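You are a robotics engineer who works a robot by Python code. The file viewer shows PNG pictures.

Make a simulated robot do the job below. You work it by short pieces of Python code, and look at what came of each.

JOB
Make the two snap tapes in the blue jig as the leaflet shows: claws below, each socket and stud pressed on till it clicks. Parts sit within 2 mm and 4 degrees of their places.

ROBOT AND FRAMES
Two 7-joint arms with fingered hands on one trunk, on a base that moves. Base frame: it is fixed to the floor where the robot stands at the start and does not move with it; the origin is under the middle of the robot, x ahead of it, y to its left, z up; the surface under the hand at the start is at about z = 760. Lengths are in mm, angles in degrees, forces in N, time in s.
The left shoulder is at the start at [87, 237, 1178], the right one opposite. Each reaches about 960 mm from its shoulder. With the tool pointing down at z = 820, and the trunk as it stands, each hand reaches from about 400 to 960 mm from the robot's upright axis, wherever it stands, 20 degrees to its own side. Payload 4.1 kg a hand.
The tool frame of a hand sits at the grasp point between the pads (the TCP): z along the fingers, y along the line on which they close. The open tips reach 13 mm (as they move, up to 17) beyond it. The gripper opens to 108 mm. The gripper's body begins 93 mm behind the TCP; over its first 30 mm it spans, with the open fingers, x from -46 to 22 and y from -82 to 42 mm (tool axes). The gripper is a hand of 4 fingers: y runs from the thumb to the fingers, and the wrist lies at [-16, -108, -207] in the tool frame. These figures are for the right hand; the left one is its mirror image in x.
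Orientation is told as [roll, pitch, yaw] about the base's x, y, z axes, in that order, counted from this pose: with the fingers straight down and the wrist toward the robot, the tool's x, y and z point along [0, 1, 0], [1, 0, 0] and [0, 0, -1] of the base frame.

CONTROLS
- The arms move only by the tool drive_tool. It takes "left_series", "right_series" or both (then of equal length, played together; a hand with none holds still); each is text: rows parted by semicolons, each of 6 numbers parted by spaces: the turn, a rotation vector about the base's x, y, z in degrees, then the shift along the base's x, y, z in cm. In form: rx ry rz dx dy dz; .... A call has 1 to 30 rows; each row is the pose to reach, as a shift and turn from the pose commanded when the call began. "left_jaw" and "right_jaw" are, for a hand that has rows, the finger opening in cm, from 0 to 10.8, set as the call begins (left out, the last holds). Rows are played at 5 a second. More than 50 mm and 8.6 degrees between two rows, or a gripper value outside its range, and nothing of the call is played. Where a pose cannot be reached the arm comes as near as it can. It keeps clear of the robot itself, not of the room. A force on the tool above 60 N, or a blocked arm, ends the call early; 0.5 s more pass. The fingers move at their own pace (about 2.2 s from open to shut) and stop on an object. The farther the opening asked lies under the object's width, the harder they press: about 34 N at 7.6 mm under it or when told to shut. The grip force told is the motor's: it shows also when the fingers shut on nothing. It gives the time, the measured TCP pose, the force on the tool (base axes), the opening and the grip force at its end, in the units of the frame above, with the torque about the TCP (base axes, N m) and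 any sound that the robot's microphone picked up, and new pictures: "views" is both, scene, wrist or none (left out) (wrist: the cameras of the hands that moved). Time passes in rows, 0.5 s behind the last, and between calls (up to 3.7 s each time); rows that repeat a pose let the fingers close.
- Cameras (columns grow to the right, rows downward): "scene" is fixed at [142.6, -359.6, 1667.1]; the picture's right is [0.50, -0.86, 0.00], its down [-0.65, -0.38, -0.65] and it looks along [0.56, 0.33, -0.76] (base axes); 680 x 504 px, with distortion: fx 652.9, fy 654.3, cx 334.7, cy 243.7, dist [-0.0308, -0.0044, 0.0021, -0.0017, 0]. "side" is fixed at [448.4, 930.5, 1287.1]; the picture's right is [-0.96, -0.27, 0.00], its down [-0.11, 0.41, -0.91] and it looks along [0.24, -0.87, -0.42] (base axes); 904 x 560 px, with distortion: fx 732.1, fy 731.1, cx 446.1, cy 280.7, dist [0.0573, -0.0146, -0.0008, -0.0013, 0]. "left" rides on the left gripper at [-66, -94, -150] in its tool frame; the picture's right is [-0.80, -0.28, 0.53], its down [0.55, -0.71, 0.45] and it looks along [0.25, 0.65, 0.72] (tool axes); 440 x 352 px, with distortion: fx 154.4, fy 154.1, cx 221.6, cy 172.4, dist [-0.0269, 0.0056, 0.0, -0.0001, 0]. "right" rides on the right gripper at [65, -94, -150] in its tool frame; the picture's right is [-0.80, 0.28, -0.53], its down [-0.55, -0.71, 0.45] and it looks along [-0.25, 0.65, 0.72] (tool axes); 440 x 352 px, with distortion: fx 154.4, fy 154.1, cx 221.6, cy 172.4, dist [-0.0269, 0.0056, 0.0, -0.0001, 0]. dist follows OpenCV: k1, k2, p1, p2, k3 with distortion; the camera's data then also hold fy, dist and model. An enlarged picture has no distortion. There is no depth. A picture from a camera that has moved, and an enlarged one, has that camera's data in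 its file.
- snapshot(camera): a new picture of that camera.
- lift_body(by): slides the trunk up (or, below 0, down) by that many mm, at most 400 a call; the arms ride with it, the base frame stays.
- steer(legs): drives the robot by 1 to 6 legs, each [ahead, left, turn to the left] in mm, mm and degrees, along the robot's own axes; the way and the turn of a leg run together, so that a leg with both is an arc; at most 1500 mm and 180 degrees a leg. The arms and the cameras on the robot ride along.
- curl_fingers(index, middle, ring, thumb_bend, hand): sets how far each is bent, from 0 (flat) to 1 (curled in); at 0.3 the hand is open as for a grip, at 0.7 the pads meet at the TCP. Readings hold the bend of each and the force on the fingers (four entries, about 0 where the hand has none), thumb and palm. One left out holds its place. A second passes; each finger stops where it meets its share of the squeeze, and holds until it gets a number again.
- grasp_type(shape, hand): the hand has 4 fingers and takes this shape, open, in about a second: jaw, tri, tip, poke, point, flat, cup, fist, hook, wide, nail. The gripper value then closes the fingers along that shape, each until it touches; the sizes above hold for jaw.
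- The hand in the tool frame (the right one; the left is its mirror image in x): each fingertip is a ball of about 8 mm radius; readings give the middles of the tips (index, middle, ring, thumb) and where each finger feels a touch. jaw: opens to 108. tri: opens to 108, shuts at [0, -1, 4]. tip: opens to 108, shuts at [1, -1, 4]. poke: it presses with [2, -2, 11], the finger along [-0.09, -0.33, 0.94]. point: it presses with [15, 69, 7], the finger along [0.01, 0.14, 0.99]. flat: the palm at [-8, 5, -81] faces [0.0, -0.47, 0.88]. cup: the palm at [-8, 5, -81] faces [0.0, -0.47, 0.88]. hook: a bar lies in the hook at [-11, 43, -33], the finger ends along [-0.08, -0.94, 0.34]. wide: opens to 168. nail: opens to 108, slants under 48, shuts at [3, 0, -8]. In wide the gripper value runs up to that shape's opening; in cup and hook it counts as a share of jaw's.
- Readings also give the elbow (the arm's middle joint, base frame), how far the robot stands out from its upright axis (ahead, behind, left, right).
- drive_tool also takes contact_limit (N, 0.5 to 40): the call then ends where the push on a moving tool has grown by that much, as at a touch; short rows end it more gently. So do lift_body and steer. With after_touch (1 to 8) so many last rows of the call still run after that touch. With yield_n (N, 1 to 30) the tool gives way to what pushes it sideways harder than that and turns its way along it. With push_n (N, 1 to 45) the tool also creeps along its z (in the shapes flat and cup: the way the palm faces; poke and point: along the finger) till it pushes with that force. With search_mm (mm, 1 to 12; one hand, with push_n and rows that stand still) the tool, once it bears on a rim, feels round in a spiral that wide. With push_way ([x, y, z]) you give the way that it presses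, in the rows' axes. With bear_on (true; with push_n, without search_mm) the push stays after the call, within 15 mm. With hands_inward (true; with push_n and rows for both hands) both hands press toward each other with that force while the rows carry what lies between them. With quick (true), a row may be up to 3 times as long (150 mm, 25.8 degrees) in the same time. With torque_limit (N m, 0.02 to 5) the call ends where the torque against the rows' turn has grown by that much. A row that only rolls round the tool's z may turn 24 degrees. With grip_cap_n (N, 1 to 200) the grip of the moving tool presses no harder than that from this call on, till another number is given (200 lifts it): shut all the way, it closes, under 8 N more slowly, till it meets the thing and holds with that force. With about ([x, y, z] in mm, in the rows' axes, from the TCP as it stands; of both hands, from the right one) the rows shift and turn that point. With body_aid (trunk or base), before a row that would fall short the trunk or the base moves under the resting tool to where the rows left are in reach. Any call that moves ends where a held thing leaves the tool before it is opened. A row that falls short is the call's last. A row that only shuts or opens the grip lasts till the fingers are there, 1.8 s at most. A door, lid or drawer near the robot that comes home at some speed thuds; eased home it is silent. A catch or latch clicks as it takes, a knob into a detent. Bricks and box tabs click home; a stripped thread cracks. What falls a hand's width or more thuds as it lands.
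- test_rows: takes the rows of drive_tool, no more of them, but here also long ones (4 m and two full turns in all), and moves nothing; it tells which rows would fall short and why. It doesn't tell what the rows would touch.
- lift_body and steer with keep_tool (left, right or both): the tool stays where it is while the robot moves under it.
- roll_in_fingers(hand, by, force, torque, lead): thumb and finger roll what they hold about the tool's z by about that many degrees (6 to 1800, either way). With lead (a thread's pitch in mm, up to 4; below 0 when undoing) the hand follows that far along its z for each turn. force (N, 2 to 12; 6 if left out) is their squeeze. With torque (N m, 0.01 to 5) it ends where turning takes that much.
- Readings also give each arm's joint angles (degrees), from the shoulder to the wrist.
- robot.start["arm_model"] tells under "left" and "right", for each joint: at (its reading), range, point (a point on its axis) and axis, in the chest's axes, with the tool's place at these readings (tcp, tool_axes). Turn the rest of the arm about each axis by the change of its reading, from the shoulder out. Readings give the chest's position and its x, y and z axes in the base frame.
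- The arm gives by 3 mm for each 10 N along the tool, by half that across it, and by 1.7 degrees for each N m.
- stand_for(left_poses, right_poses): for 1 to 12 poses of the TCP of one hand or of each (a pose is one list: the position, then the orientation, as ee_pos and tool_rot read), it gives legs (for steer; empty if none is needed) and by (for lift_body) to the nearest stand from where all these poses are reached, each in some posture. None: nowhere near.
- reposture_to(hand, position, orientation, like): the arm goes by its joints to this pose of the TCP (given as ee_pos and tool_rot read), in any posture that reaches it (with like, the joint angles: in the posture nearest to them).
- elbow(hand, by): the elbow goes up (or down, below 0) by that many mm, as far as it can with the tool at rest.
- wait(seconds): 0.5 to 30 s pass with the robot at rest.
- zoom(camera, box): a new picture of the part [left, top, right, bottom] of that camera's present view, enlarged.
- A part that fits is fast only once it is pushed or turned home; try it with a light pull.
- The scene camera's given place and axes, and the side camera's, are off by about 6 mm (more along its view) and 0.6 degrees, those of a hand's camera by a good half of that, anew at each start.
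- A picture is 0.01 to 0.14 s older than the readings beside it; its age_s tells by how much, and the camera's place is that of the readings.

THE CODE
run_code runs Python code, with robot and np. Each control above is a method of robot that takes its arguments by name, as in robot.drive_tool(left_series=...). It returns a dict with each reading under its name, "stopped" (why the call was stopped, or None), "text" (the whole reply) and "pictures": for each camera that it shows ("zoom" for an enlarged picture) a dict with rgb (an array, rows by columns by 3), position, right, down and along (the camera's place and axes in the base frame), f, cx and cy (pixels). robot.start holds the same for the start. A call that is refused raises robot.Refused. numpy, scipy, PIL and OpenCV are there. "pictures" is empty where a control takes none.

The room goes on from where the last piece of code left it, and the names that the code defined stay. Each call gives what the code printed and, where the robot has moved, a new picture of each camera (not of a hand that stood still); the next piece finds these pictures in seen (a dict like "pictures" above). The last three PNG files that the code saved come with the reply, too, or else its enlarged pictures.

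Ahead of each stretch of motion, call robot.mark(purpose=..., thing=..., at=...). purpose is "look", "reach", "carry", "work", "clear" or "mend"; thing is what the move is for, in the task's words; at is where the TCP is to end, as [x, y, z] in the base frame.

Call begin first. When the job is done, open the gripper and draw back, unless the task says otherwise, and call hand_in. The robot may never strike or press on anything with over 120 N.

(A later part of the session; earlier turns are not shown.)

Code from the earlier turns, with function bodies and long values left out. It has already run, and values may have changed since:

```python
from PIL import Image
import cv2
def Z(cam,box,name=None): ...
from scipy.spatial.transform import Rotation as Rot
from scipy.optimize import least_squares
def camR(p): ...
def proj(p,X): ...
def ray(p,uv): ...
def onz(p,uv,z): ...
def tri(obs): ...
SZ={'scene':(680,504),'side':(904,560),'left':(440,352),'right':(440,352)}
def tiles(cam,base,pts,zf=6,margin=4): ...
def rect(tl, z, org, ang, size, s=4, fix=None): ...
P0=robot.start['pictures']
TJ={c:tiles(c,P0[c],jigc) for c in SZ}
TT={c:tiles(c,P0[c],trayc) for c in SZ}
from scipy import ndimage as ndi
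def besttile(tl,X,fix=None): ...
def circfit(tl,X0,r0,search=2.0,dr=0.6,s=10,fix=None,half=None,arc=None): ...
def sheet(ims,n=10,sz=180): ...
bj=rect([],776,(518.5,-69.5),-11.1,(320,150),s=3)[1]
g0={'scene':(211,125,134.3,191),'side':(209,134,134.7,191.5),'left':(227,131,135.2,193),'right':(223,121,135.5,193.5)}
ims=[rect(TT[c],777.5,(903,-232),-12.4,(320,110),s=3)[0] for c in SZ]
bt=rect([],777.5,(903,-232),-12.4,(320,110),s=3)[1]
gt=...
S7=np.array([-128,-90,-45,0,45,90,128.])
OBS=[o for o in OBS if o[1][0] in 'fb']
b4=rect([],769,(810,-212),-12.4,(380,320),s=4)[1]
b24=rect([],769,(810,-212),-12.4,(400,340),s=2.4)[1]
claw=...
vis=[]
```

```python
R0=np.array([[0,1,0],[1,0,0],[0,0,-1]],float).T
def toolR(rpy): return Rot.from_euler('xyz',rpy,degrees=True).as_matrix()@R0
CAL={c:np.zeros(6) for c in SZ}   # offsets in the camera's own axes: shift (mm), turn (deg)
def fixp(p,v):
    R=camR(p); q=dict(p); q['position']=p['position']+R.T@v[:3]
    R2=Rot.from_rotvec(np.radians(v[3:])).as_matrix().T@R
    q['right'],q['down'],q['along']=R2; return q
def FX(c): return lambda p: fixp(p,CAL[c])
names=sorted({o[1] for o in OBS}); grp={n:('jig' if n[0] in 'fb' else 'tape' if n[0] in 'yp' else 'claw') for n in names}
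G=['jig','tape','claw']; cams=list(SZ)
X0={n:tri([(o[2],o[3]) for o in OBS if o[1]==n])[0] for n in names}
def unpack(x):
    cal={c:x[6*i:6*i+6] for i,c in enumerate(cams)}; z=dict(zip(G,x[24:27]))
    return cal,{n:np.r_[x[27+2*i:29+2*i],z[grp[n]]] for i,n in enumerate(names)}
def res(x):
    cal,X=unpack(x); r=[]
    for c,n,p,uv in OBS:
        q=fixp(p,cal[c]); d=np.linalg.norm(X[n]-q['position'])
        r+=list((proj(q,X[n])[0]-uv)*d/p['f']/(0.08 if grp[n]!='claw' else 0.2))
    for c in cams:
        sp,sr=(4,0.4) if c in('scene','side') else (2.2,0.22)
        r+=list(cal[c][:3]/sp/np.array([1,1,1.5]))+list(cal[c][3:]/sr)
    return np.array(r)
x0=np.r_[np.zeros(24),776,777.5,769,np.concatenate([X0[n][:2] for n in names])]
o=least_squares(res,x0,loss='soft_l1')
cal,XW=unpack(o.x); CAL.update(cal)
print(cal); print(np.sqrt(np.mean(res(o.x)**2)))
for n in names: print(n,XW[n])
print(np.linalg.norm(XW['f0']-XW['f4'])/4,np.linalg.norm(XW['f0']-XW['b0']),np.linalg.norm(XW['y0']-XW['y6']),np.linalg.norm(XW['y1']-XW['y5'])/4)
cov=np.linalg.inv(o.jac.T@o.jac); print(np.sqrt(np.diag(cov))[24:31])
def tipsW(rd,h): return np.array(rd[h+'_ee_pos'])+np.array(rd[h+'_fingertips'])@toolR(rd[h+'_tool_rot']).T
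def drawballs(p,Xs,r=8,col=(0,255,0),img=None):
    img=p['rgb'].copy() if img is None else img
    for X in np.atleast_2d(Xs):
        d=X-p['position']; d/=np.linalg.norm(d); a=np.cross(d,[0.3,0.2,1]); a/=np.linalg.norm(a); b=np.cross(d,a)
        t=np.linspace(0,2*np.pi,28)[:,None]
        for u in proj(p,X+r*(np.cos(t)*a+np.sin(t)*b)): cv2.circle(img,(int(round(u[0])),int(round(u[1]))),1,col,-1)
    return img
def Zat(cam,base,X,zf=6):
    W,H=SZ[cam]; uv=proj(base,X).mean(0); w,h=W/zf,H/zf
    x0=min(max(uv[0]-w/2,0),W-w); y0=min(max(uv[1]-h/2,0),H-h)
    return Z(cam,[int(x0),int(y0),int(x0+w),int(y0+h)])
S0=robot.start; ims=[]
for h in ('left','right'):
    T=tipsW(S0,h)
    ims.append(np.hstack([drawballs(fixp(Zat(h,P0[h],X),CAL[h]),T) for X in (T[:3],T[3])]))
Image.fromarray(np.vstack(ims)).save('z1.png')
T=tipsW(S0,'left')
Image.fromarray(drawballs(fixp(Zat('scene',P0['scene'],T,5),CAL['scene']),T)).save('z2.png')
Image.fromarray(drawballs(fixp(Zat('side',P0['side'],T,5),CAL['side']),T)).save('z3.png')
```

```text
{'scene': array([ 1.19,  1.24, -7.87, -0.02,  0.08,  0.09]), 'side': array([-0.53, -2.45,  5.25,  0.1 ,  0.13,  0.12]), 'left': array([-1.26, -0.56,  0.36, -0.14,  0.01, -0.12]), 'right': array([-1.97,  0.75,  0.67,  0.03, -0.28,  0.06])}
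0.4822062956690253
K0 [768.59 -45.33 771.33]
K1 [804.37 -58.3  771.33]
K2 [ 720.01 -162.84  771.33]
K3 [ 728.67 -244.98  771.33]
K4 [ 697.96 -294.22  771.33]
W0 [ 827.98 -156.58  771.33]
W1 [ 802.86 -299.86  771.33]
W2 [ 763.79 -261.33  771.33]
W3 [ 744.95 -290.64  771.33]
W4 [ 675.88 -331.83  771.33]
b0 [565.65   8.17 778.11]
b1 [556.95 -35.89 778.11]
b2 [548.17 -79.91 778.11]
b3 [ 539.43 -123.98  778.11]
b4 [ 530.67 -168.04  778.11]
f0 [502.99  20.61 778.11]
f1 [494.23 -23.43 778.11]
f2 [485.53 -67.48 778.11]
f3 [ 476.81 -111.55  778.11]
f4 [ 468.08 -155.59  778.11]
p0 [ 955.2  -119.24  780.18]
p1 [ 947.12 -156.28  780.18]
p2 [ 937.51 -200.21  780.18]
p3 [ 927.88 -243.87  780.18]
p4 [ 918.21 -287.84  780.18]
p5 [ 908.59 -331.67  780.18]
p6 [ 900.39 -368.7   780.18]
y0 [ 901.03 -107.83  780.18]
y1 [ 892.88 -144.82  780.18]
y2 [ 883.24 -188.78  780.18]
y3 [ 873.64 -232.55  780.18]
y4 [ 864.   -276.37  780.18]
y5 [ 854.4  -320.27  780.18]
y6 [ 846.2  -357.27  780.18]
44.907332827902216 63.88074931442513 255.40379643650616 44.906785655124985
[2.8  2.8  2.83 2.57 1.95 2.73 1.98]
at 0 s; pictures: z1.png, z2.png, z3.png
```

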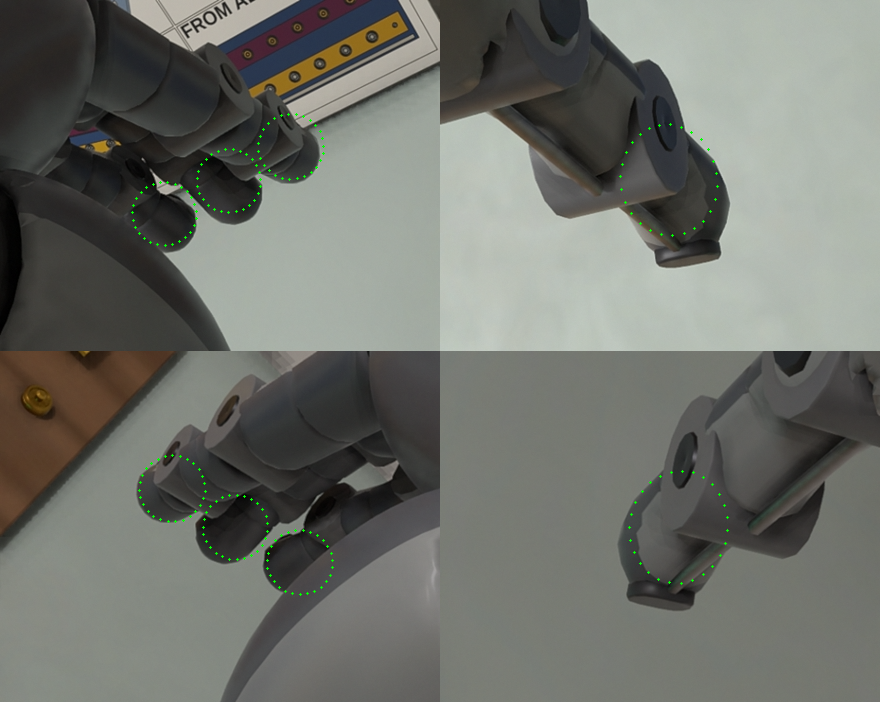

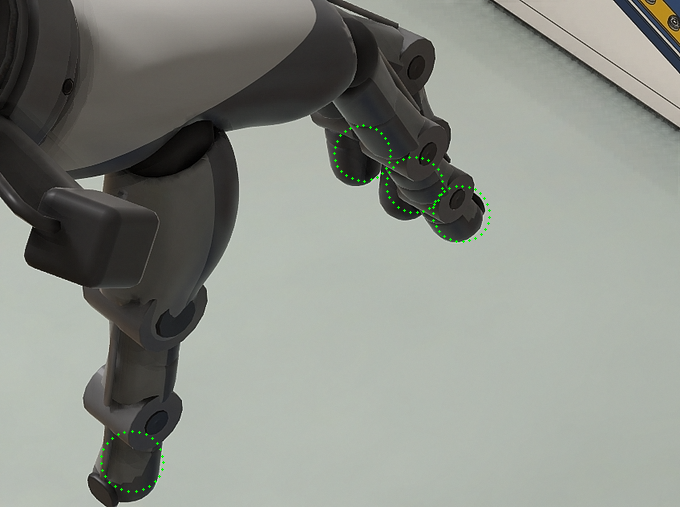

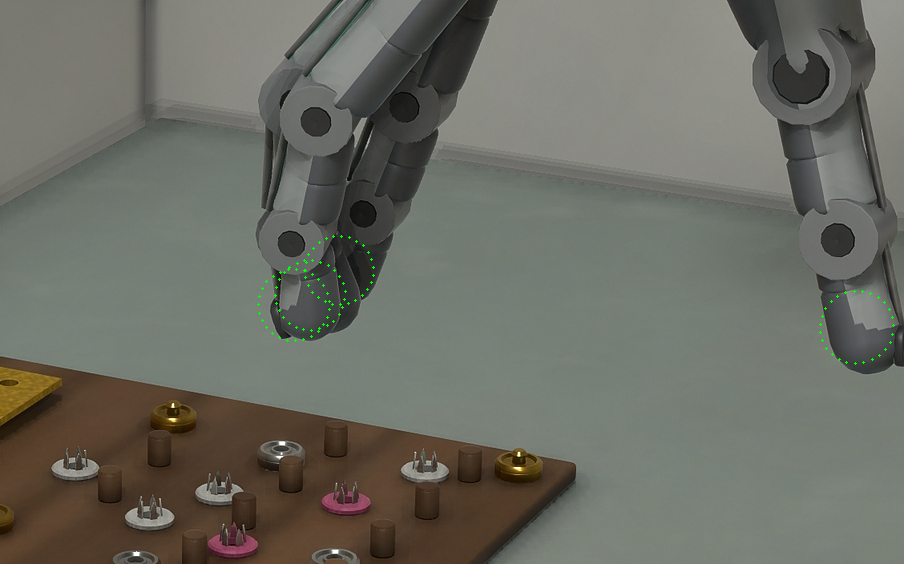

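```python
# rough places from the scene top view, carried into the adjusted frame
def sc2w(px,z):
    X=b4(px); return onz(fixp(P0['scene'],CAL['scene']),proj(P0['scene'],X),z)[0]
zc=XW['W0'][2]
def rt2w(px,z):
    X=b4(px); return onz(fixp(P0['right'],CAL['right']),proj(P0['right'],X),z)[0]
oth={'S0':((279,1028),(293,1011)),'S1':((362,777),(378,753)),'S2':((785,832),(810,812)),'S3':((924,1076),(950,1061)),'S4':((1262,831),(1295,810)),
'G0':((329,578),(338,546)),'G1':((629,571),(648,540)),'G2':((842,556),(864,523)),'G3':((1324,609),(1359,577)),
'Pa':((196,1105),(204,1090)),'Pb':((675,1105),(695,1090)),'Pc':((194,666),(204,638)),'Pd':((852,1098),(874,1080)),'Pe':((1336,1098),(1370,1078)),'Pf':((1012,655),(1040,622))}
for k,(a,b) in oth.items():
    print(k,*tri([(fixp(P0['scene'],CAL['scene']),proj(P0['scene'],b4(a))[0]),(fixp(P0['right'],CAL['right']),proj(P0['right'],b4(b))[0])]))
sd=fixp(P0['side'],CAL['side'])
a=Zat('side',P0['side'],[[760,-80,770]],6); 
Image.fromarray(cv2.resize(a['rgb'][200:564,100:800],None,fx=2.5,fy=2.5,interpolation=cv2.INTER_CUBIC)).save('z1.png'); sa=a
print(a['f']/np.linalg.norm(np.array([760,-80,770])-a['position']))
```

```text
S0 [735.81 -79.68 775.16] [0.03828862995715056, 0.038288629956988764]
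S1 [ 792.45 -113.66  775.39] [0.12459486403589914, 0.12459486403590393]
S2 [ 757.61 -213.36  773.23] [0.07364232901822088, 0.07364232901837543]
S3 [ 690.16 -234.09  773.74] [0.014207881980118993, 0.014207881980142304]
S4 [ 730.91 -329.9   774.84] [0.000347889776084419, 0.00034788977605662954]
G0 [ 839.32 -117.29  779.44] [0.16173598657706686, 0.1617359865771536]
G1 [ 826.42 -190.21  777.57] [0.01681444943137026, 0.016814449431258194]
G2 [ 817.49 -242.82  778.98] [0.14346684945204705, 0.14346684945204669]
G3 [ 778.98 -356.95  778.7 ] [0.13144405477808502, 0.13144405477817953]
Pa [719.43 -56.21 778.06] [0.2460495689122182, 0.2460495689122974]
Pb [ 695.3  -172.1   775.67] [0.06840282557872403, 0.06840282557878424]
Pc [827.05 -79.26 777.25] [0.021503264991691487, 0.021503264991553504]
Pd [ 685.19 -216.31  779.5 ] [0.07088592879178521, 0.07088592879175516]
Pe [ 657.37 -333.58  782.79] [0.23162329067227852, 0.23162329067217868]
Pf [ 782.91 -279.2   780.93] [0.14259893334905385, 0.142598933349052]
3.72691195234393
at 0 s; pictures: z1.png
```

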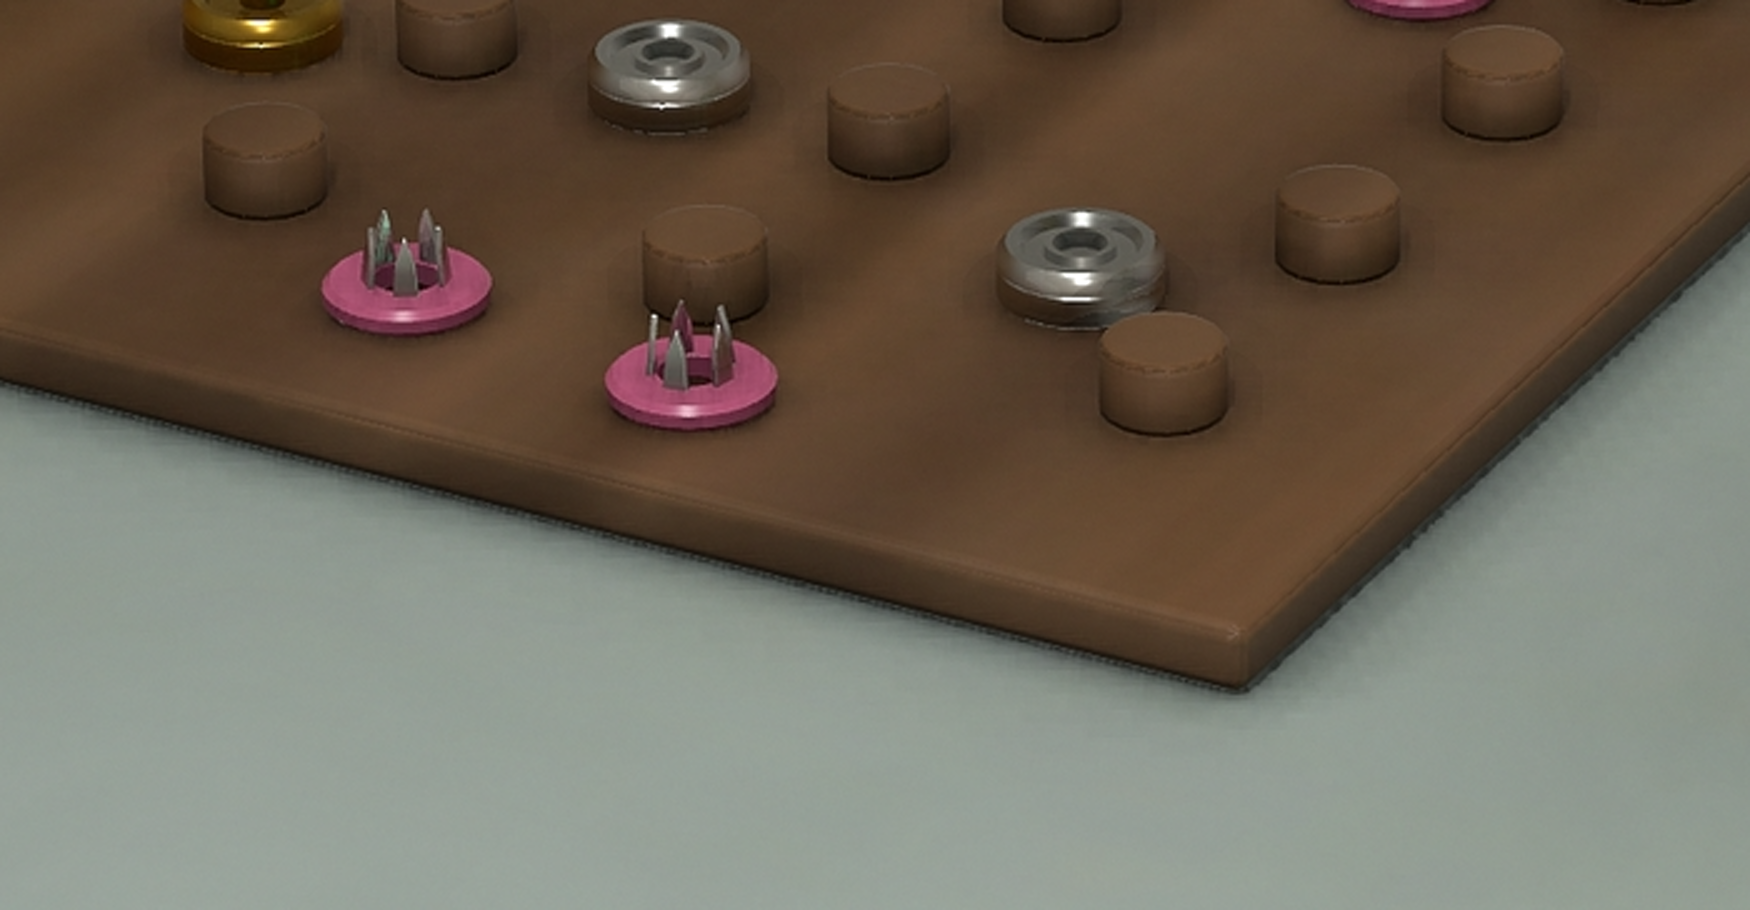

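```python
ZT=769.0
PART={k:XW[k][:2].copy() for k in XW if k[0] in 'WK'}
for k in ['S0','S1','S2','S3','S4']: PART[k]=sc2w(oth[k][0],ZT+6.2)[:2]
for k in ['G0','G1','G2','G3']: PART[k]=sc2w(oth[k][0],ZT+9.8)[:2]
PART['G4']=rt2w((1421,1145),ZT+9.8)[:2]
thick=[(196,1105),(356,1105),(515,1105),(675,1105),(195,886),(355,886),(514,885),(675,885),(194,666),(354,665)]
thin=[(852,1098),(1013,1097),(1174,1097),(1336,1097),(852,876),(1013,875),(1173,875),(1334,875),(1012,655),(1173,654)]
POST=[(sc2w(p,ZT+8)[:2],6.5,8) for p in thick]+[(sc2w(p,ZT+12)[:2],4.5,12) for p in thin]
def segd(P,a,b):
    t=np.clip((P-a)@(b-a)/((b-a)@(b-a)),0,1); return np.linalg.norm(P-a-t*(b-a))
def clear(k,yaw,gone=(),y0=14,y1=27,w=8):
    c=PART[k]; u=np.array([np.cos(np.radians(yaw)),np.sin(np.radians(yaw))])
    ob=[(p,r) for p,r,h in POST]+[(PART[j],9) for j in PART if j!=k and j not in gone]
    return min(segd(P,c+s*y0*u,c+s*y1*u)-r-w for P,r in ob for s in(1,-1))
ys=np.arange(-60,121,10); print('   ',ys)
for k in PART:
    gone=[j for j in PART if 'WKSG'.index(j[0])<'WKSG'.index(k[0])]
    print(k,np.round([clear(k,y,gone) for y in ys]).astype(int),PART[k])
def rowto(rd,h,pos,rpy):
    rv=Rot.from_matrix(toolR(rpy)@toolR(rd[h+'_tool_rot']).T).as_rotvec(degrees=True)
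    return ' '.join(f'{v:.3f}' for v in np.r_[rv,(np.array(pos)-rd[h+'_ee_pos'])/10])
for pos,yaw in [((928,-244,785),-12),((874,-233,785),-12),((828,-157,772),-12),((676,-332,772),80),((769,-45,772),-12),((803,-300,772),80),((503,20,781),-11),((468,-156,781),-11),((503,20,781),79),((468,-156,781),79),((728,-245,772),-45)]:
    print(pos,yaw,robot.test_rows(right_series=rowto(S0,'right',pos,[0,0,yaw]))['text'])
```

```text
[-60 -50 -40 -30 -20 -10   0  10  20  30  40  50  60  70  80  90 100 110 120]
K0 [ -8  -4  -1  -5  -6  -5  -1   3   8   6   4   4   1  -2  -6  -9 -13 -12  -8] [768.59 -45.33]
K1 [ -5  -9 -10  -7  -6  -5  -5  -8  -9  -6  -2   3   7  11  12   8   4   0  -5] [804.37 -58.3 ]
K2 [ -8  -6  -6  -5  -2  -1  -5  -9 -14 -10  -5  -1   3   6   7   3  -2  -6  -8] [ 720.01 -162.84]
K3 [ -2   1   3  -1  -3  -3  -1   2   0  -3  -6  -9 -12  -9  -8 -12  -9  -6  -2] [ 728.67 -244.98]
K4 [  1  -3  -7 -11  -9  -6  -9  -6  -2   3   2   3   6  10  13  11   8   5   1] [ 697.96 -294.22]
W0 [  1   5  10  14  16  18  19  16  14  11   7   2  -2  -6  -9 -10  -7  -3   1] [ 827.98 -156.58]
W1 [ -6 -10  -9  -4   0   5   6   1  -3  -6  -5  -1   3   8  11   7   4  -1  -6] [ 802.86 -299.86]
W2 [ -5  -9 -11  -7  -5  -3  -3  -5  -3  -1  -5  -8  -9  -7  -3   2   3  -1  -5] [ 763.79 -261.33]
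W3 [-11  -9  -5   0   4   5   3  -1  -6 -10  -9  -8  -9  -7  -3   2  -1  -6 -11] [ 744.95 -290.64]
W4 [  2   3   0  -2  -5  -8 -11 -11  -8  -6  -3   0   0   1   4   1  -1  -1   2] [ 675.88 -331.83]
S0 [-13 -11  -6  -2   3   5   1  -4  -8 -13 -10  -6  -1   3   5   1  -3  -8 -13] [735.82 -79.71]
S1 [  6   2  -2  -7 -12 -14 -10  -5  -1   3   6   7   9  13  16  12   9   8   6] [ 792.49 -113.52]
S2 [ -7  -2   3   7   8   5   2  -1  -5  -9 -12  -8  -4   0  -1  -6 -10 -10  -7] [ 756.22 -213.62]
S3 [ -8  -5  -2   0   3   5   7   6   3  -1  -5  -9 -11  -7  -4  -7 -11 -11  -8] [ 689.25 -234.28]
S4 [ -9  -5  -1   3   6   6   3  -1  -4  -8 -12  -8  -4   0   1  -3  -7 -11  -9] [ 730.67 -329.92]
G0 [  0   2   0  -3  -6 -10 -14 -12  -8  -5  -2   1   4   6   6   2   0  -1   0] [ 839.93 -117.24]
G1 [19 24 28 32 35 36 36 33 30 25 20 16 13 10  9 10 12 15 19] [ 825.47 -190.43]
G2 [19 24 28 32 33 29 24 20 16 13 11 11 12 10  9 10 12 15 19] [ 817.65 -242.93]
G3 [ 6 10 15 19 23 25 28 28 26 23 20 16 11  7  3  0  0  2  6] [ 778.83 -357.07]
G4 [ 10   8   6   4   1  -1  -4  -7 -10 -12  -8  -5  -2   0   3   5   7   9  10] [ 641.87 -342.24]
(928, -244, 785) -12 right hand would fall short: row 1 (row 1: the arm is stretched; short by 28.0 mm and 1.0 degrees; the last pose is in reach with the trunk moved by -150.0 mm; with body_aid the robot looks for a place from which the rows are in reach)
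right fingertips at the last pose, as now bent (base frame): [[988.0, -247.0, 782.0], [985.0, -266.0, 782.0], [982.0, -283.0, 786.0], [866.0, -237.0, 784.0]]
(874, -233, 785) -12 every row is in reach
right fingertips at the last pose, as now bent (base frame): [[934.0, -236.0, 782.0], [931.0, -255.0, 782.0], [928.0, -272.0, 786.0], [812.0, -226.0, 784.0]]
(828, -157, 772) -12 every row is in reach
right fingertips at the last pose, as now bent (base frame): [[888.0, -160.0, 769.0], [885.0, -179.0, 769.0], [882.0, -196.0, 773.0], [766.0, -150.0, 771.0]]
(676, -332, 772) 80 every row is in reach
right fingertips at the last pose, as now bent (base frame): [[676.0, -269.0, 769.0], [695.0, -272.0, 769.0], [713.0, -275.0, 773.0], [671.0, -392.0, 771.0]]
(769, -45, 772) -12 every row is in reach
right fingertips at the last pose, as now bent (base frame): [[829.0, -48.0, 769.0], [826.0, -67.0, 769.0], [823.0, -84.0, 773.0], [707.0, -38.0, 771.0]]
(803, -300, 772) 80 right hand would fall short: row 1 (row 1: the arm is stretched; short by 24.0 mm and 5.0 degrees; the last pose is in reach with the trunk moved by -200.0 mm; with body_aid the robot looks for a place from which the rows are in reach)
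right fingertips at the last pose, as now bent (base frame): [[803.0, -237.0, 769.0], [822.0, -240.0, 769.0], [840.0, -243.0, 773.0], [798.0, -360.0, 771.0]]
(503, 20, 781) -11 right hand would fall short: row 1 (row 1: joint 4, 6 at its end (1 is at the shoulder); short by 398.0 mm and 10.0 degrees; another posture of the arm reaches the last pose; with body_aid the robot looks for a place from which the rows are in reach)
right fingertips at the last pose, as now bent (base frame): [[563.0, 18.0, 778.0], [561.0, -1.0, 778.0], [557.0, -18.0, 782.0], [441.0, 26.0, 780.0]]
(468, -156, 781) -11 right hand would fall short: row 1 (row 1: joint 4, 6 at its end (1 is at the shoulder); short by 257.0 mm and 9.0 degrees; another posture of the arm reaches the last pose; with body_aid the robot looks for a place from which the rows are in reach)
right fingertips at the last pose, as now bent (base frame): [[528.0, -158.0, 778.0], [526.0, -177.0, 778.0], [522.0, -194.0, 782.0], [406.0, -150.0, 780.0]]
(503, 20, 781) 79 every row is in reach
right fingertips at the last pose, as now bent (base frame): [[505.0, 83.0, 778.0], [523.0, 80.0, 778.0], [541.0, 77.0, 782.0], [497.0, -40.0, 780.0]]
(468, -156, 781) 79 every row is in reach
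right fingertips at the last pose, as now bent (base frame): [[470.0, -93.0, 778.0], [488.0, -96.0, 778.0], [506.0, -99.0, 782.0], [462.0, -216.0, 780.0]]
(728, -245, 772) -45 every row is in reach
right fingertips at the last pose, as now bent (base frame): [[776.0, -281.0, 769.0], [764.0, -295.0, 769.0], [751.0, -308.0, 773.0], [679.0, -206.0, 771.0]]
at 0 s; pictures: scene, side
```

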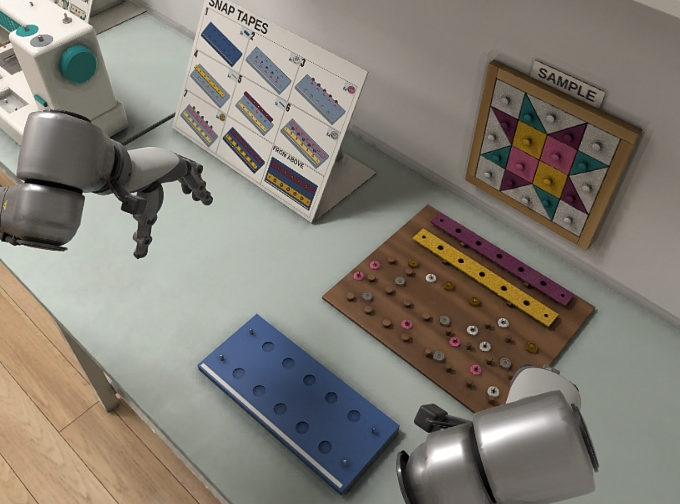

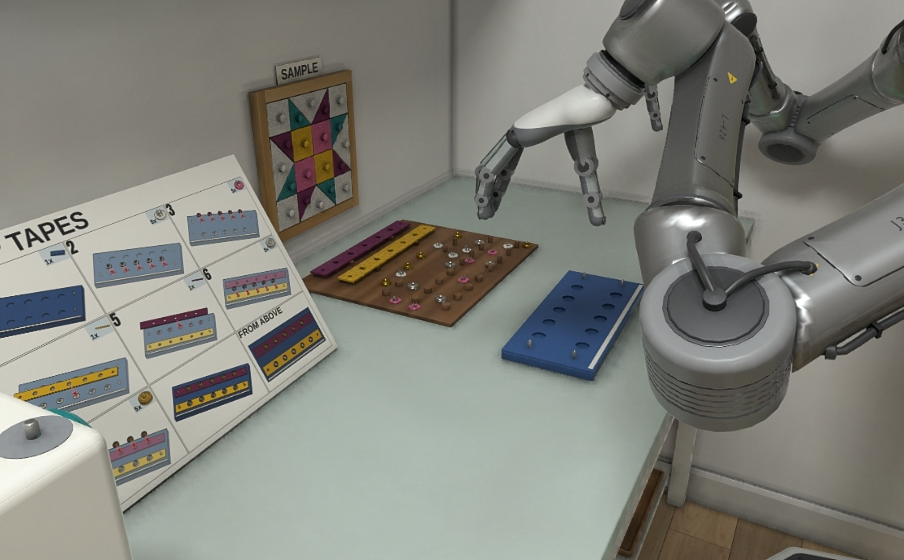

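```python
AM=robot.start['arm_model']
def fk(h,q,chest=None):
    m=AM[h]; R=np.eye(3); t=np.zeros(3); pts=[]
    for i in range(7):
        pts.append(R@np.array(m['point'][i])+t)
        a=np.array(m['axis'][i]); a=a/np.linalg.norm(a); Ri=Rot.from_rotvec(a*np.radians(q[i]-m['at'][i])).as_matrix(); p=np.array(m['point'][i])
        t=R@(p-Ri@p)+t; R=R@Ri
    c=np.array([6.5,-1.5,1168.]) if chest is None else chest
    return R@np.array(m['tcp'])+t+c, R@np.array(m['tool_axes']).T, np.array(pts)+c
def ik(h,pos,yaw,q0,dz=0):
    lo,hi=np.array(AM[h]['range']).T; Rt=toolR([0,0,yaw]); c=np.array([6.5,-1.5,1168.+dz])
    def f(q):
        p,R,_=fk(h,q,c)
        return np.r_[p-pos,5*Rot.from_matrix(R@Rt.T).as_rotvec(degrees=True),0.6*((q-(lo+hi)/2)/((hi-lo)/2))**5,0.002*(q-q0)]
    o=least_squares(f,np.clip(q0,lo+.1,hi-.1),bounds=(lo,hi))
    return o.x,np.linalg.norm(o.fun[:6]),fk(h,o.x,c)[2][3]
q0=np.array(AM['right']['at'])
for dz in (0,-70,-130):
  print('trunk',dz)
  for pos,yaws in [((503,20,781),(-11,35)),((468,-156,781),(-11,10,35,60)),((485,-67,781),(-11,)),((485,-67,830),(-11,)),((928,-244,790),(-12,)),((803,-300,772),(0,75)),((804,-58,772),(60,80)),((840,-117,772),(70,)),((764,-261,772),(100,)),((729,-245,772),(-40,10))]:
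    for y in yaws:
        q,e,el=ik('right',np.array(pos),y,q0,dz); print(' ',pos,y,np.round(q),round(e,1),np.round(el))
```

```text
trunk 0
  (503, 20, 781) -11 [  71.   26. -100.  121.   31.  -96.  129.] 0.0 [ 453. -301. 1067.]
  (503, 20, 781) 35 [ 34.  26. -63. 122.  17. -81.  47.] 0.0 [ 312. -360.  888.]
  (468, -156, 781) -11 [ -0.  -0. -29. 129. -23. -98.  30.] 0.0 [ 101. -224.  786.]
  (468, -156, 781) 10 [  4.  19. -34. 134.   0. -94.  31.] 0.0 [ 129. -349.  805.]
  (468, -156, 781) 35 [ 10.  38. -37. 136.  24. -79.  24.] 0.0 [ 165. -457.  865.]
  (468, -156, 781) 60 [ 14.  43. -33. 133.  48. -74.  -1.] 0.0 [ 187. -482.  892.]
  (485, -67, 781) -11 [ 60.  39. -96. 131.  21. -99. 121.] 0.0 [ 410. -397. 1036.]
  (485, -67, 830) -11 [ 71.  41. -99. 136.  29. -98. 127.] 0.0 [ 435. -391. 1103.]
  (928, -244, 790) -12 [  77.   17. -107.   21.   89.  -34.   46.] 18.0 [ 465. -236. 1086.]
  (803, -300, 772) 0 [ 42.  29. -29.  70.  28. -63.  28.] 0.0 [ 362. -379.  945.]
  (803, -300, 772) 75 [ 67.  28. -36.  21.  91. -74. -82.] 14.8 [ 452. -324. 1077.]
  (804, -58, 772) 60 [ 59.  13. -32.  47.  62. -63. -36.] 0.0 [ 433. -247. 1003.]
  (804, -58, 772) 80 [ 72.  11. -44.  21.  91. -66. -70.] 9.3 [ 461. -200. 1077.]
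  (840, -117, 772) 70 [ 72.  15. -45.  21.  91. -61. -65.] 20.0 [ 463. -229. 1078.]
  (764, -261, 772) 100 [  68.   25.  -37.   21.   91.  -87. -100.] 13.7 [ 457. -302. 1078.]
  (729, -245, 772) -40 [ 49.  38. -61.  87.  24. -88.  97.] 0.0 [ 377. -409.  989.]
  (729, -245, 772) 10 [ 34.  33. -32.  90.  29. -68.  29.] 0.0 [ 316. -409.  917.]
trunk -70
  (503, 20, 781) -11 [  83.   29. -100.  128.   42.  -95.  134.] 0.0 [ 472. -294. 1085.]
  (503, 20, 781) 35 [ 47.  32. -67. 129.  26. -85.  59.] 0.0 [ 376. -379.  893.]
  (468, -156, 781) -11 [  37.   47.  -66.  144.   16. -109.   95.] 0.0 [ 307. -474.  895.]
  (468, -156, 781) 10 [  18.   34.  -41.  143.   13. -103.   51.] 0.0 [ 218. -429.  796.]
  (468, -156, 781) 35 [ 18.  42. -35. 143.  32. -87.  31.] 0.0 [ 212. -474.  826.]
  (468, -156, 781) 60 [ 20.  46. -30. 139.  55. -79.   6.] 0.0 [ 222. -497.  853.]
  (485, -67, 781) -11 [ 75.  42. -99. 139.  33. -98. 129.] 0.0 [ 441. -389. 1060.]
  (485, -67, 830) -11 [ 84.  44. -99. 142.  41. -96. 132.] 0.0 [ 447. -386. 1121.]
  (928, -244, 790) -12 [  81.   19. -100.   21.   90.  -42.   41.] 5.4 [ 473. -236. 1053.]
  (803, -300, 772) 0 [ 46.  35. -31.  77.  33. -70.  32.] 0.0 [ 373. -404.  908.]
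  (803, -300, 772) 75 [ 72.  30. -35.  21.  90. -80. -79.] 2.3 [ 460. -326. 1043.]
  (804, -58, 772) 60 [ 61.  17. -33.  57.  63. -69. -28.] 0.0 [ 440. -270.  951.]
  (804, -58, 772) 80 [ 71.  13. -31.  33.  76. -75. -61.] 0.0 [ 463. -222. 1010.]
  (840, -117, 772) 70 [ 77.  16. -44.  21.  91. -67. -62.] 7.1 [ 471. -229. 1044.]
  (764, -261, 772) 100 [ 73.  27. -36.  21.  91. -93. -96.] 1.2 [ 465. -303. 1043.]
  (729, -245, 772) -40 [ 62.  47. -73.  96.  38. -88. 105.] 0.0 [ 404. -437. 1011.]
  (729, -245, 772) 10 [ 39.  40. -35.  97.  35. -73.  35.] 0.0 [ 336. -440.  893.]
trunk -130
  (503, 20, 781) -11 [ 93.  32. -98. 132.  51. -93. 136.] 0.0 [ 472. -292. 1093.]
  (503, 20, 781) 35 [ 58.  36. -68. 133.  36. -86.  66.] 0.0 [ 413. -386.  902.]
  (468, -156, 781) -11 [  40.   44.  -55.  144.   25. -115.   90.] 25.7 [ 329. -456.  840.]
  (468, -156, 781) 10 [  22.   23.  -31.  144.   15. -115.   41.] 16.7 [ 249. -366.  719.]
  (468, -156, 781) 35 [  19.   16.  -16.  144.   32. -115.   13.] 8.9 [ 237. -330.  701.]
  (468, -156, 781) 60 [ 27.  50. -27. 143.  63. -82.  12.] 0.0 [ 256. -510.  832.]
  (485, -67, 781) -11 [ 86.  45. -98. 143.  43. -96. 132.] 0.0 [ 447. -386. 1074.]
  (485, -67, 830) -11 [  69.   41.  -71.  144.   46. -115.  117.] 2.1 [ 435. -393.  977.]
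  (928, -244, 790) -12 [ 82.  22. -78.  24.  71. -51.  38.] 0.0 [ 476. -248. 1015.]
  (803, -300, 772) 0 [ 51.  40. -34.  81.  39. -74.  35.] 0.0 [ 384. -425.  887.]
  (803, -300, 772) 75 [ 70.  35. -31.  35.  88. -85. -69.] 0.0 [ 450. -360.  986.]
  (804, -58, 772) 60 [ 64.  21. -34.  62.  66. -73. -23.] 0.0 [ 450. -284.  918.]
  (804, -58, 772) 80 [ 73.  17. -33.  43.  79. -79. -53.] 0.0 [ 467. -247.  964.]
  (840, -117, 772) 70 [ 81.  18. -42.  21.  90. -72. -60.] 0.2 [ 476. -229. 1015.]
  (764, -261, 772) 100 [ 74.  35. -47.  36. 104. -93. -86.] 0.0 [ 456. -351. 1002.]
  (729, -245, 772) -40 [ 72.  51. -79. 100.  47. -88. 108.] 0.0 [ 413. -445. 1016.]
  (729, -245, 772) 10 [ 46.  46. -38. 101.  42. -76.  39.] 0.0 [ 353. -463.  882.]
at 0 s; pictures: none, as the robot has not moved
```

```python
from scipy.interpolate import BSpline
ST={'rd':S0}; LOG=[]
def brief(rd,h='right'):
    s=f"t={rd['t']} pos={rd[h+'_ee_pos']} rot={rd[h+'_tool_rot']} F={rd[h+'_ft_force']} T={rd[h+'_wrist_torque']} w={rd[h+'_gripper_width']} g={rd[h+'_finger_force']} stop={rd['stopped']}\n   tips={rd[h+'_fingertips']} ff={rd[h+'_finger forces']} q={rd[h+'_joint angles']} chest={rd['chest position']}"
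    known=('t:','left_','right_','trunk travel','robot x','stands out','chest ')
    ex=[l for l in rd['text'].split('\n') if not l.startswith(known) or 'touch' in l or 'mean' in l]
    print(s,'\n  ',' | '.join(ex))
def upd(rd,show=True):
    ST['rd']=rd; LOG.append({k:v for k,v in rd.items() if k!='pictures'})
    if show: brief(rd)
    return rd
def cur(h='right'): return np.array(ST['rd'][h+'_ee_pos'],float),np.array(ST['rd'][h+'_tool_rot'],float)
def path(ctrl,rpy=None,step=42,astep=7.5,h='right',turn=(0.1,0.9),nmin=2):
    # smooth rows from the present pose through the control polygon
    p0,r0=cur(h); C=np.vstack([p0]+[np.array(c,float) for c in ctrl]); k=min(len(C)-1,2)
    kn=np.r_[np.zeros(k),np.linspace(0,1,len(C)-k+1),np.ones(k)]
    P=BSpline(kn,C,k)(np.linspace(0,1,400)); s=np.r_[0,np.cumsum(np.linalg.norm(np.diff(P,axis=0),axis=1))]; L=max(s[-1],1e-6)
    rv=np.zeros(3) if rpy is None else Rot.from_matrix(toolR(rpy)@toolR(r0).T).as_rotvec(degrees=True)
    for n in range(nmin,31):
        t=np.arange(1,n+1)/n; e=0.35*t+0.65*(0.5-0.5*np.cos(np.pi*t))
        Q=np.stack([np.interp(e*L,s,P[:,i]) for i in range(3)],1)-p0
        a=np.clip((t-turn[0])/(turn[1]-turn[0]),0,1); a=0.6*a+0.4*(0.5-0.5*np.cos(np.pi*a)); A=a[:,None]*rv
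        if np.linalg.norm(np.diff(np.vstack([[0,0,0],Q]),axis=0),axis=1).max()<=step and np.linalg.norm(np.diff(np.vstack([[0,0,0],A]),axis=0),axis=1).max()<=astep: break
    return np.c_[A,Q/10]
def ser(rows): return '; '.join(' '.join(f'{v:.3f}' for v in r) for r in np.atleast_2d(rows))
def drive(rows,jaw=None,show=True,**kw):
    if jaw is not None: kw['right_jaw']=jaw/10
    return upd(robot.drive_tool(right_series=ser(rows),**kw),show)
def test(rows):
    t=robot.test_rows(right_series=ser(rows))['text'].split('\n')[0]; print('test:',t); return t.startswith('every row')
def mark(p,thing,at): robot.mark(purpose=p,thing=thing,at=[round(float(v),1) for v in at])
yaw=30; tgt=np.r_[PART['W0'],ZT+40]-toolR([0,0,yaw])@np.array([3,0,0])
mark('reach','white claw',tgt)
upd(robot.grasp_type(shape='nail',hand='right'))
rows=path([tgt+[-60,-40,110],tgt],[0,0,yaw]); print(len(rows))
if test(rows): drive(rows,jaw=28)
```

```text
t=0.9 pos=[498.9, -379.7, 997.1] rot=[0.0, 0.1, 0.0] F=[-0.5, -0.1, 0.3] T=[0.04, 0.02, 0.03] w=100.0 g=0.1 stop=None
   tips=[[1.6, 61.3, 3.3], [-10.4, -3.6, -46.4], [-28.1, -8.0, -56.6], [-6.4, -61.3, 2.4]] ff=[0.1, 0.1, 0.1, 0.0, 0.0, 0.1] q=[16.1, 53.8, 5.7, 142.1, 52.2, -106.2, 42.1] chest=[2.4, -1.0, 1170.9] 
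   
15
test: every row is in reach
t=5.8 pos=[827.9, -156.2, 810.7] rot=[0.1, 0.3, 29.6] F=[0.7, 0.0, -0.5] T=[0.02, -0.04, 0.01] w=27.7 g=0.0 stop=None
   tips=[[1.3, 22.1, -7.6], [-10.3, -4.4, -51.4], [-27.0, -6.6, -59.6], [0.1, -22.1, -8.9]] ff=[0.0, 0.1, 0.1, 0.1, 0.0, 0.0] q=[54.2, 25.1, -37.0, 64.0, 48.0, -60.6, 3.6] chest=[5.4, 0.1, 1170.3] 
   right joints allow a turn about the tool's z of: [90.0, -30.0]
at 6 s; pictures: scene, right, side
```

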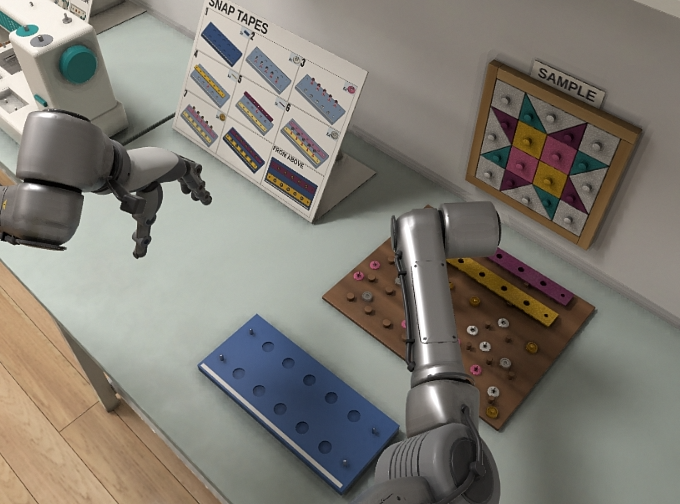

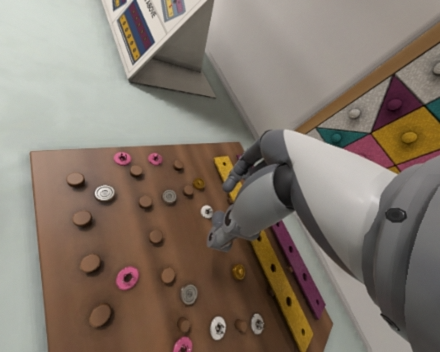

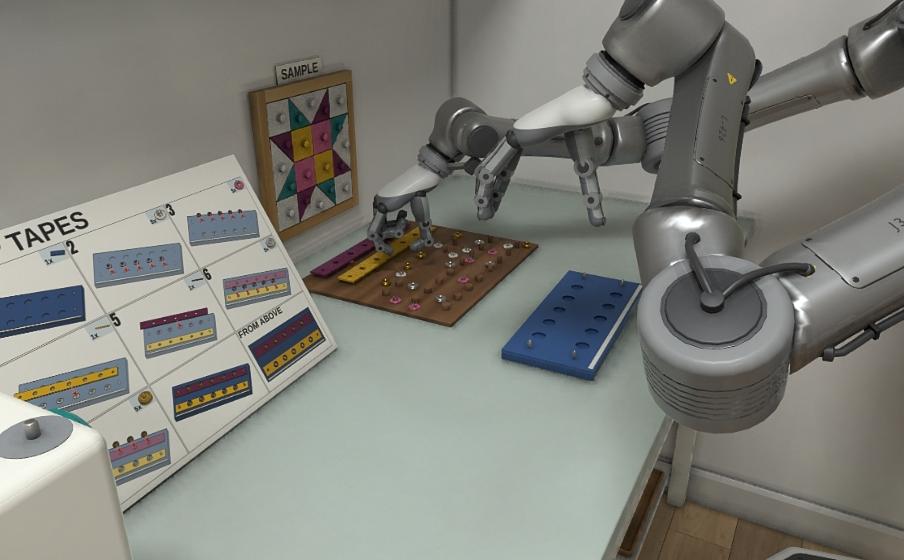

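```python
rd=ST['rd']; T=tipsW(rd,'right'); B1=dict(seen)
a=fixp(Zat('side',seen['side'],T[[0,3]]),CAL['side'])
im=drawballs(a,T[[0,3]])
Image.fromarray(cv2.resize(im[60:460,200:700],None,fx=2.6,fy=2.6,interpolation=cv2.INTER_CUBIC)).save('z1.png')
b=fixp(Zat('right',seen['right'],T[[0,3]],4),CAL['right'])
im=drawballs(b,T[[0,3]]); 
for u in proj(b,XW['W0']): cv2.drawMarker(im,tuple(int(v) for v in u),(255,0,0),0,10)
Image.fromarray(cv2.resize(im,None,fx=2.5,fy=2.5,interpolation=cv2.INTER_CUBIC)).save('z2.png')
print({k:v for k,v in seen['right'].items() if k!='rgb'})
for rd_,p in ((S0,P0['right']),(rd,seen['right'])):
    R=toolR(rd_['right_tool_rot']); print(R.T@(p['position']-rd_['right_ee_pos']),np.round(camR(p)@R,4).tolist())
```

```text
{'position': array([ 714.3, -148.2,  962. ]), 'right': array([ 0.64, -0.55,  0.53]), 'down': array([-0.34, -0.83, -0.45]), 'along': array([ 0.68,  0.11, -0.72]), 'f': 154.4, 'cx': 221.6, 'cy': 172.4, 'fy': 154.1, 'dist': array([-0.03,  0.01,  0.  , -0.  ,  0.  ]), 'model': 'radial', 'age_s': 0.125}
[  64.64  -93.96 -151.05] [[-0.7993, 0.2814, -0.5309], [-0.5474, -0.7055, 0.4502], [-0.2479, 0.6505, 0.7179]]
[  63.33  -95.61 -150.69] [[-0.7974, 0.2838, -0.5325], [-0.5506, -0.7033, 0.4496], [-0.2469, 0.6517, 0.7171]]
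at 6 s; pictures: z1.png, z2.png
```

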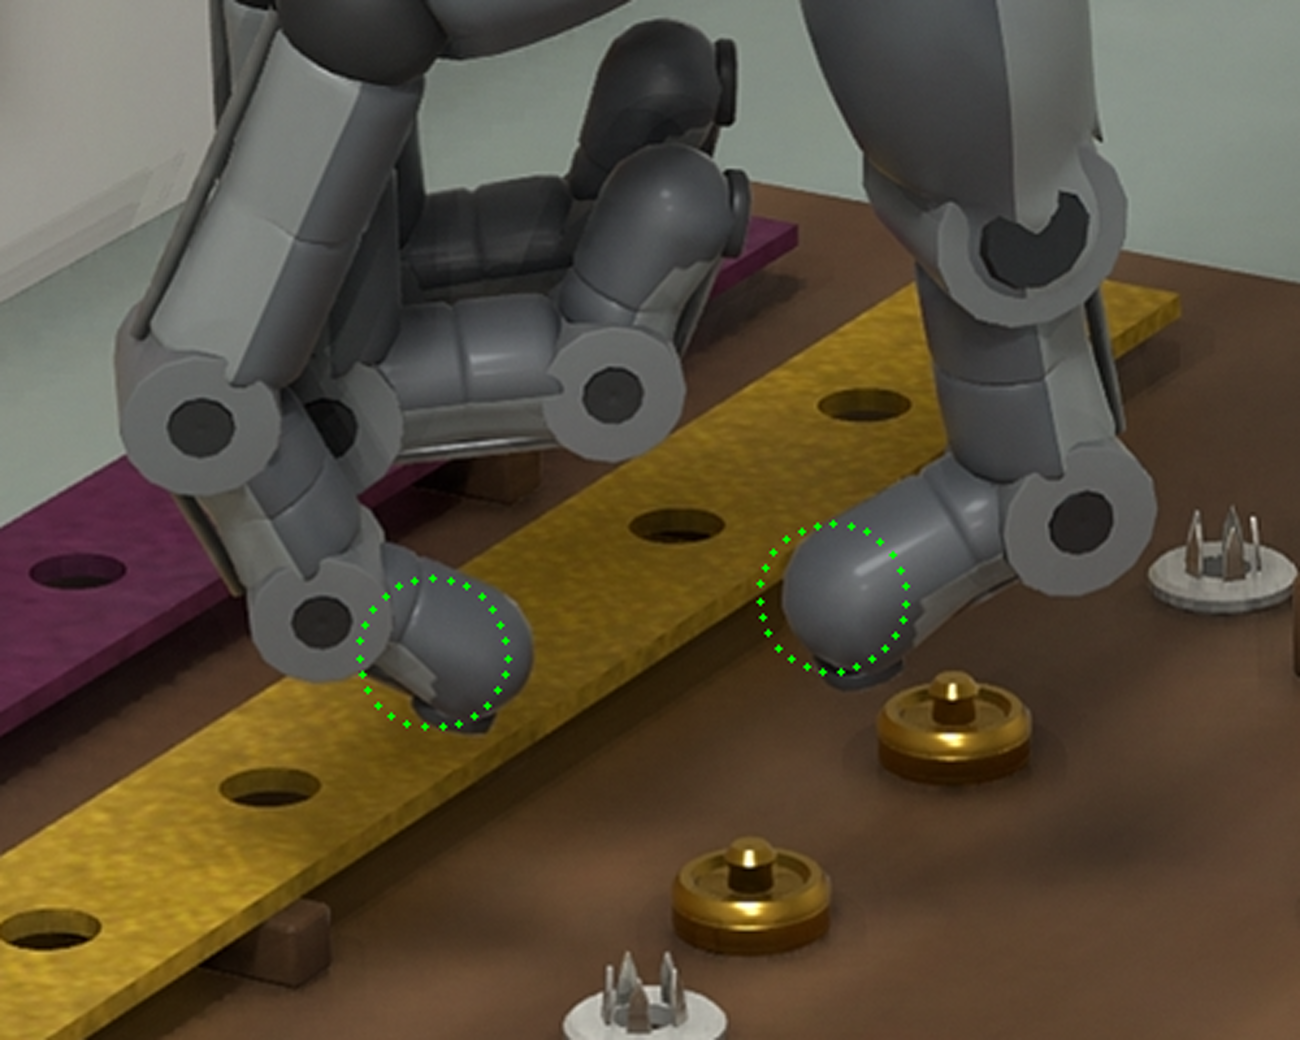

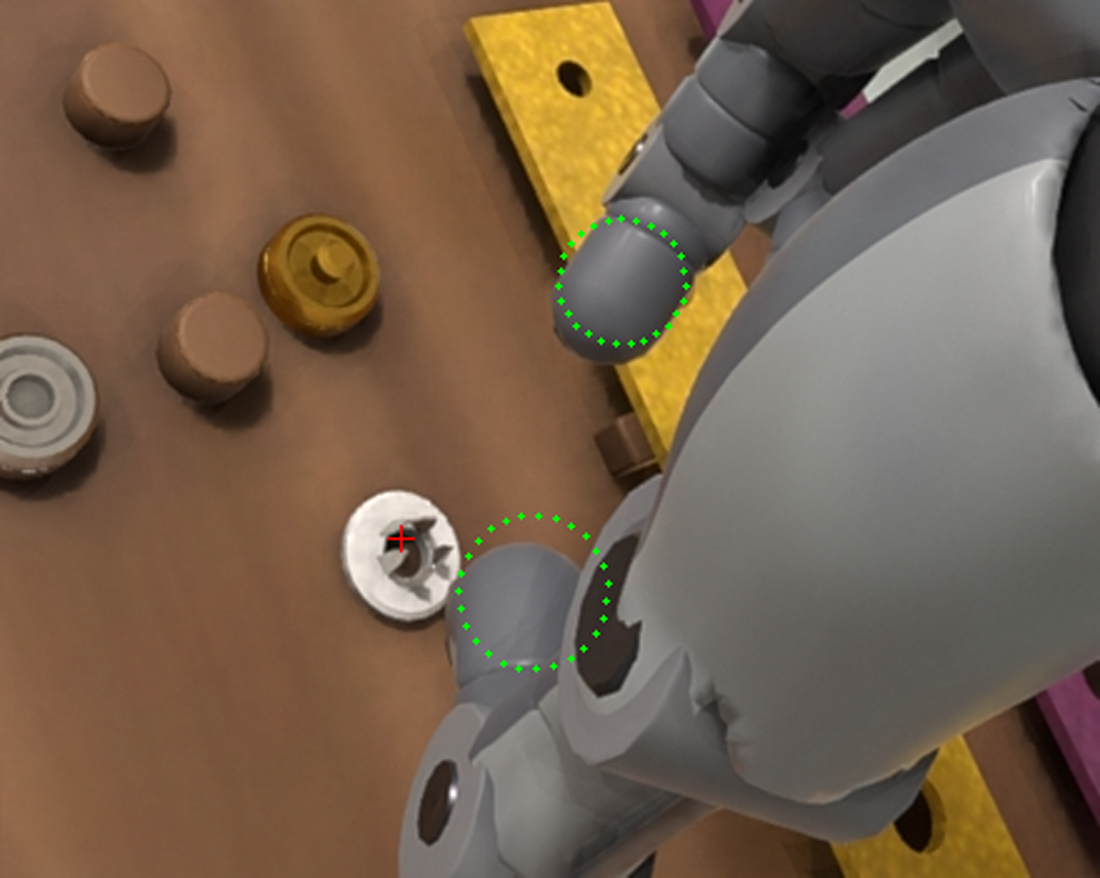

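```python
for i in range(3):
    r=robot.snapshot(camera='right'); p=r['pictures']['right']
    if i==0: print(r.keys()); print(r['text'])
    print(p['position'],np.round(camR(p),4).tolist(),p['age_s'],r.get('right_ee_pos'),r.get('right_tool_rot'),r.get('t'))
print(robot.start['pictures']['right']['position'])
print([a for a in dir(robot) if not a.startswith('_')])
```

```text
dict_keys(['stopped', 'text', 'taken', 'pictures'])
taken
[ 714.3 -148.2  962. ] [[0.6435, -0.5526, 0.5296], [-0.342, -0.8266, -0.4469], [0.6848, 0.1064, -0.721]] 0.125 None None None
[ 714.3 -148.2  962. ] [[0.6435, -0.5526, 0.5296], [-0.342, -0.8266, -0.4469], [0.6848, 0.1064, -0.721]] 0.125 None None None
[ 714.3 -148.2  962. ] [[0.6435, -0.5526, 0.5296], [-0.342, -0.8266, -0.4469], [0.6848, 0.1064, -0.721]] 0.125 None None None
[ 404.6 -314.1 1149.4]
['Refused', 'start']
at 6 s; pictures: none, as the robot has not moved
```

```python
rd=upd(robot.wait(seconds=0.5))
p=robot.snapshot(camera='right')['pictures']['right']
R=toolR(rd['right_tool_rot']); print(p['position'],R.T@(p['position']-rd['right_ee_pos']),np.round(camR(p)@R,4).tolist())
for L in LOG+[S0]:
    pp,RR,_=fk('right',np.array(L['right_joint angles']),np.zeros(3)); Rc=np.array(L['chest axes']).T
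    print(Rc@pp+L['chest position']-L['right_ee_pos'],Rot.from_matrix(Rc@RR@R0.T).as_euler('xyz',degrees=True)-L['right_tool_rot'])
```

```text
t=6.3 pos=[828.0, -156.4, 810.5] rot=[0.1, 0.3, 29.6] F=[-0.5, -0.4, 0.0] T=[-0.02, 0.0, -0.01] w=27.7 g=0.1 stop=None
   tips=[[1.3, 22.1, -7.6], [-10.3, -4.4, -51.4], [-27.0, -6.6, -59.6], [0.1, -22.1, -8.9]] ff=[0.0, 0.1, 0.0, 0.1, 0.0, 0.1] q=[54.2, 25.1, -37.0, 63.9, 48.0, -60.6, 3.5] chest=[5.4, 0.1, 1170.3] 
   left_mean force: [-0.05, 0.22, 0.04] | right_mean force: [0.07, 0.35, -0.14]
[ 714.4 -148.4  961.8] [  63.33  -95.61 -150.69] [[-0.7975, 0.2841, -0.5323], [-0.5506, -0.7036, 0.4493], [-0.2469, 0.6514, 0.7175]]
[-6.11  1.16  3.41] [ 0.03 -0.13 -0.05]
[-3.51 -0.34  2.68] [-0.13 -0.22  0.14]
[-3.55 -0.81  2.34] [-0.17 -0.16  0.14]
[-4.95  0.78  2.57] [ 0.13 -0.21 -0.11]
at 6 s; pictures: scene, side
```

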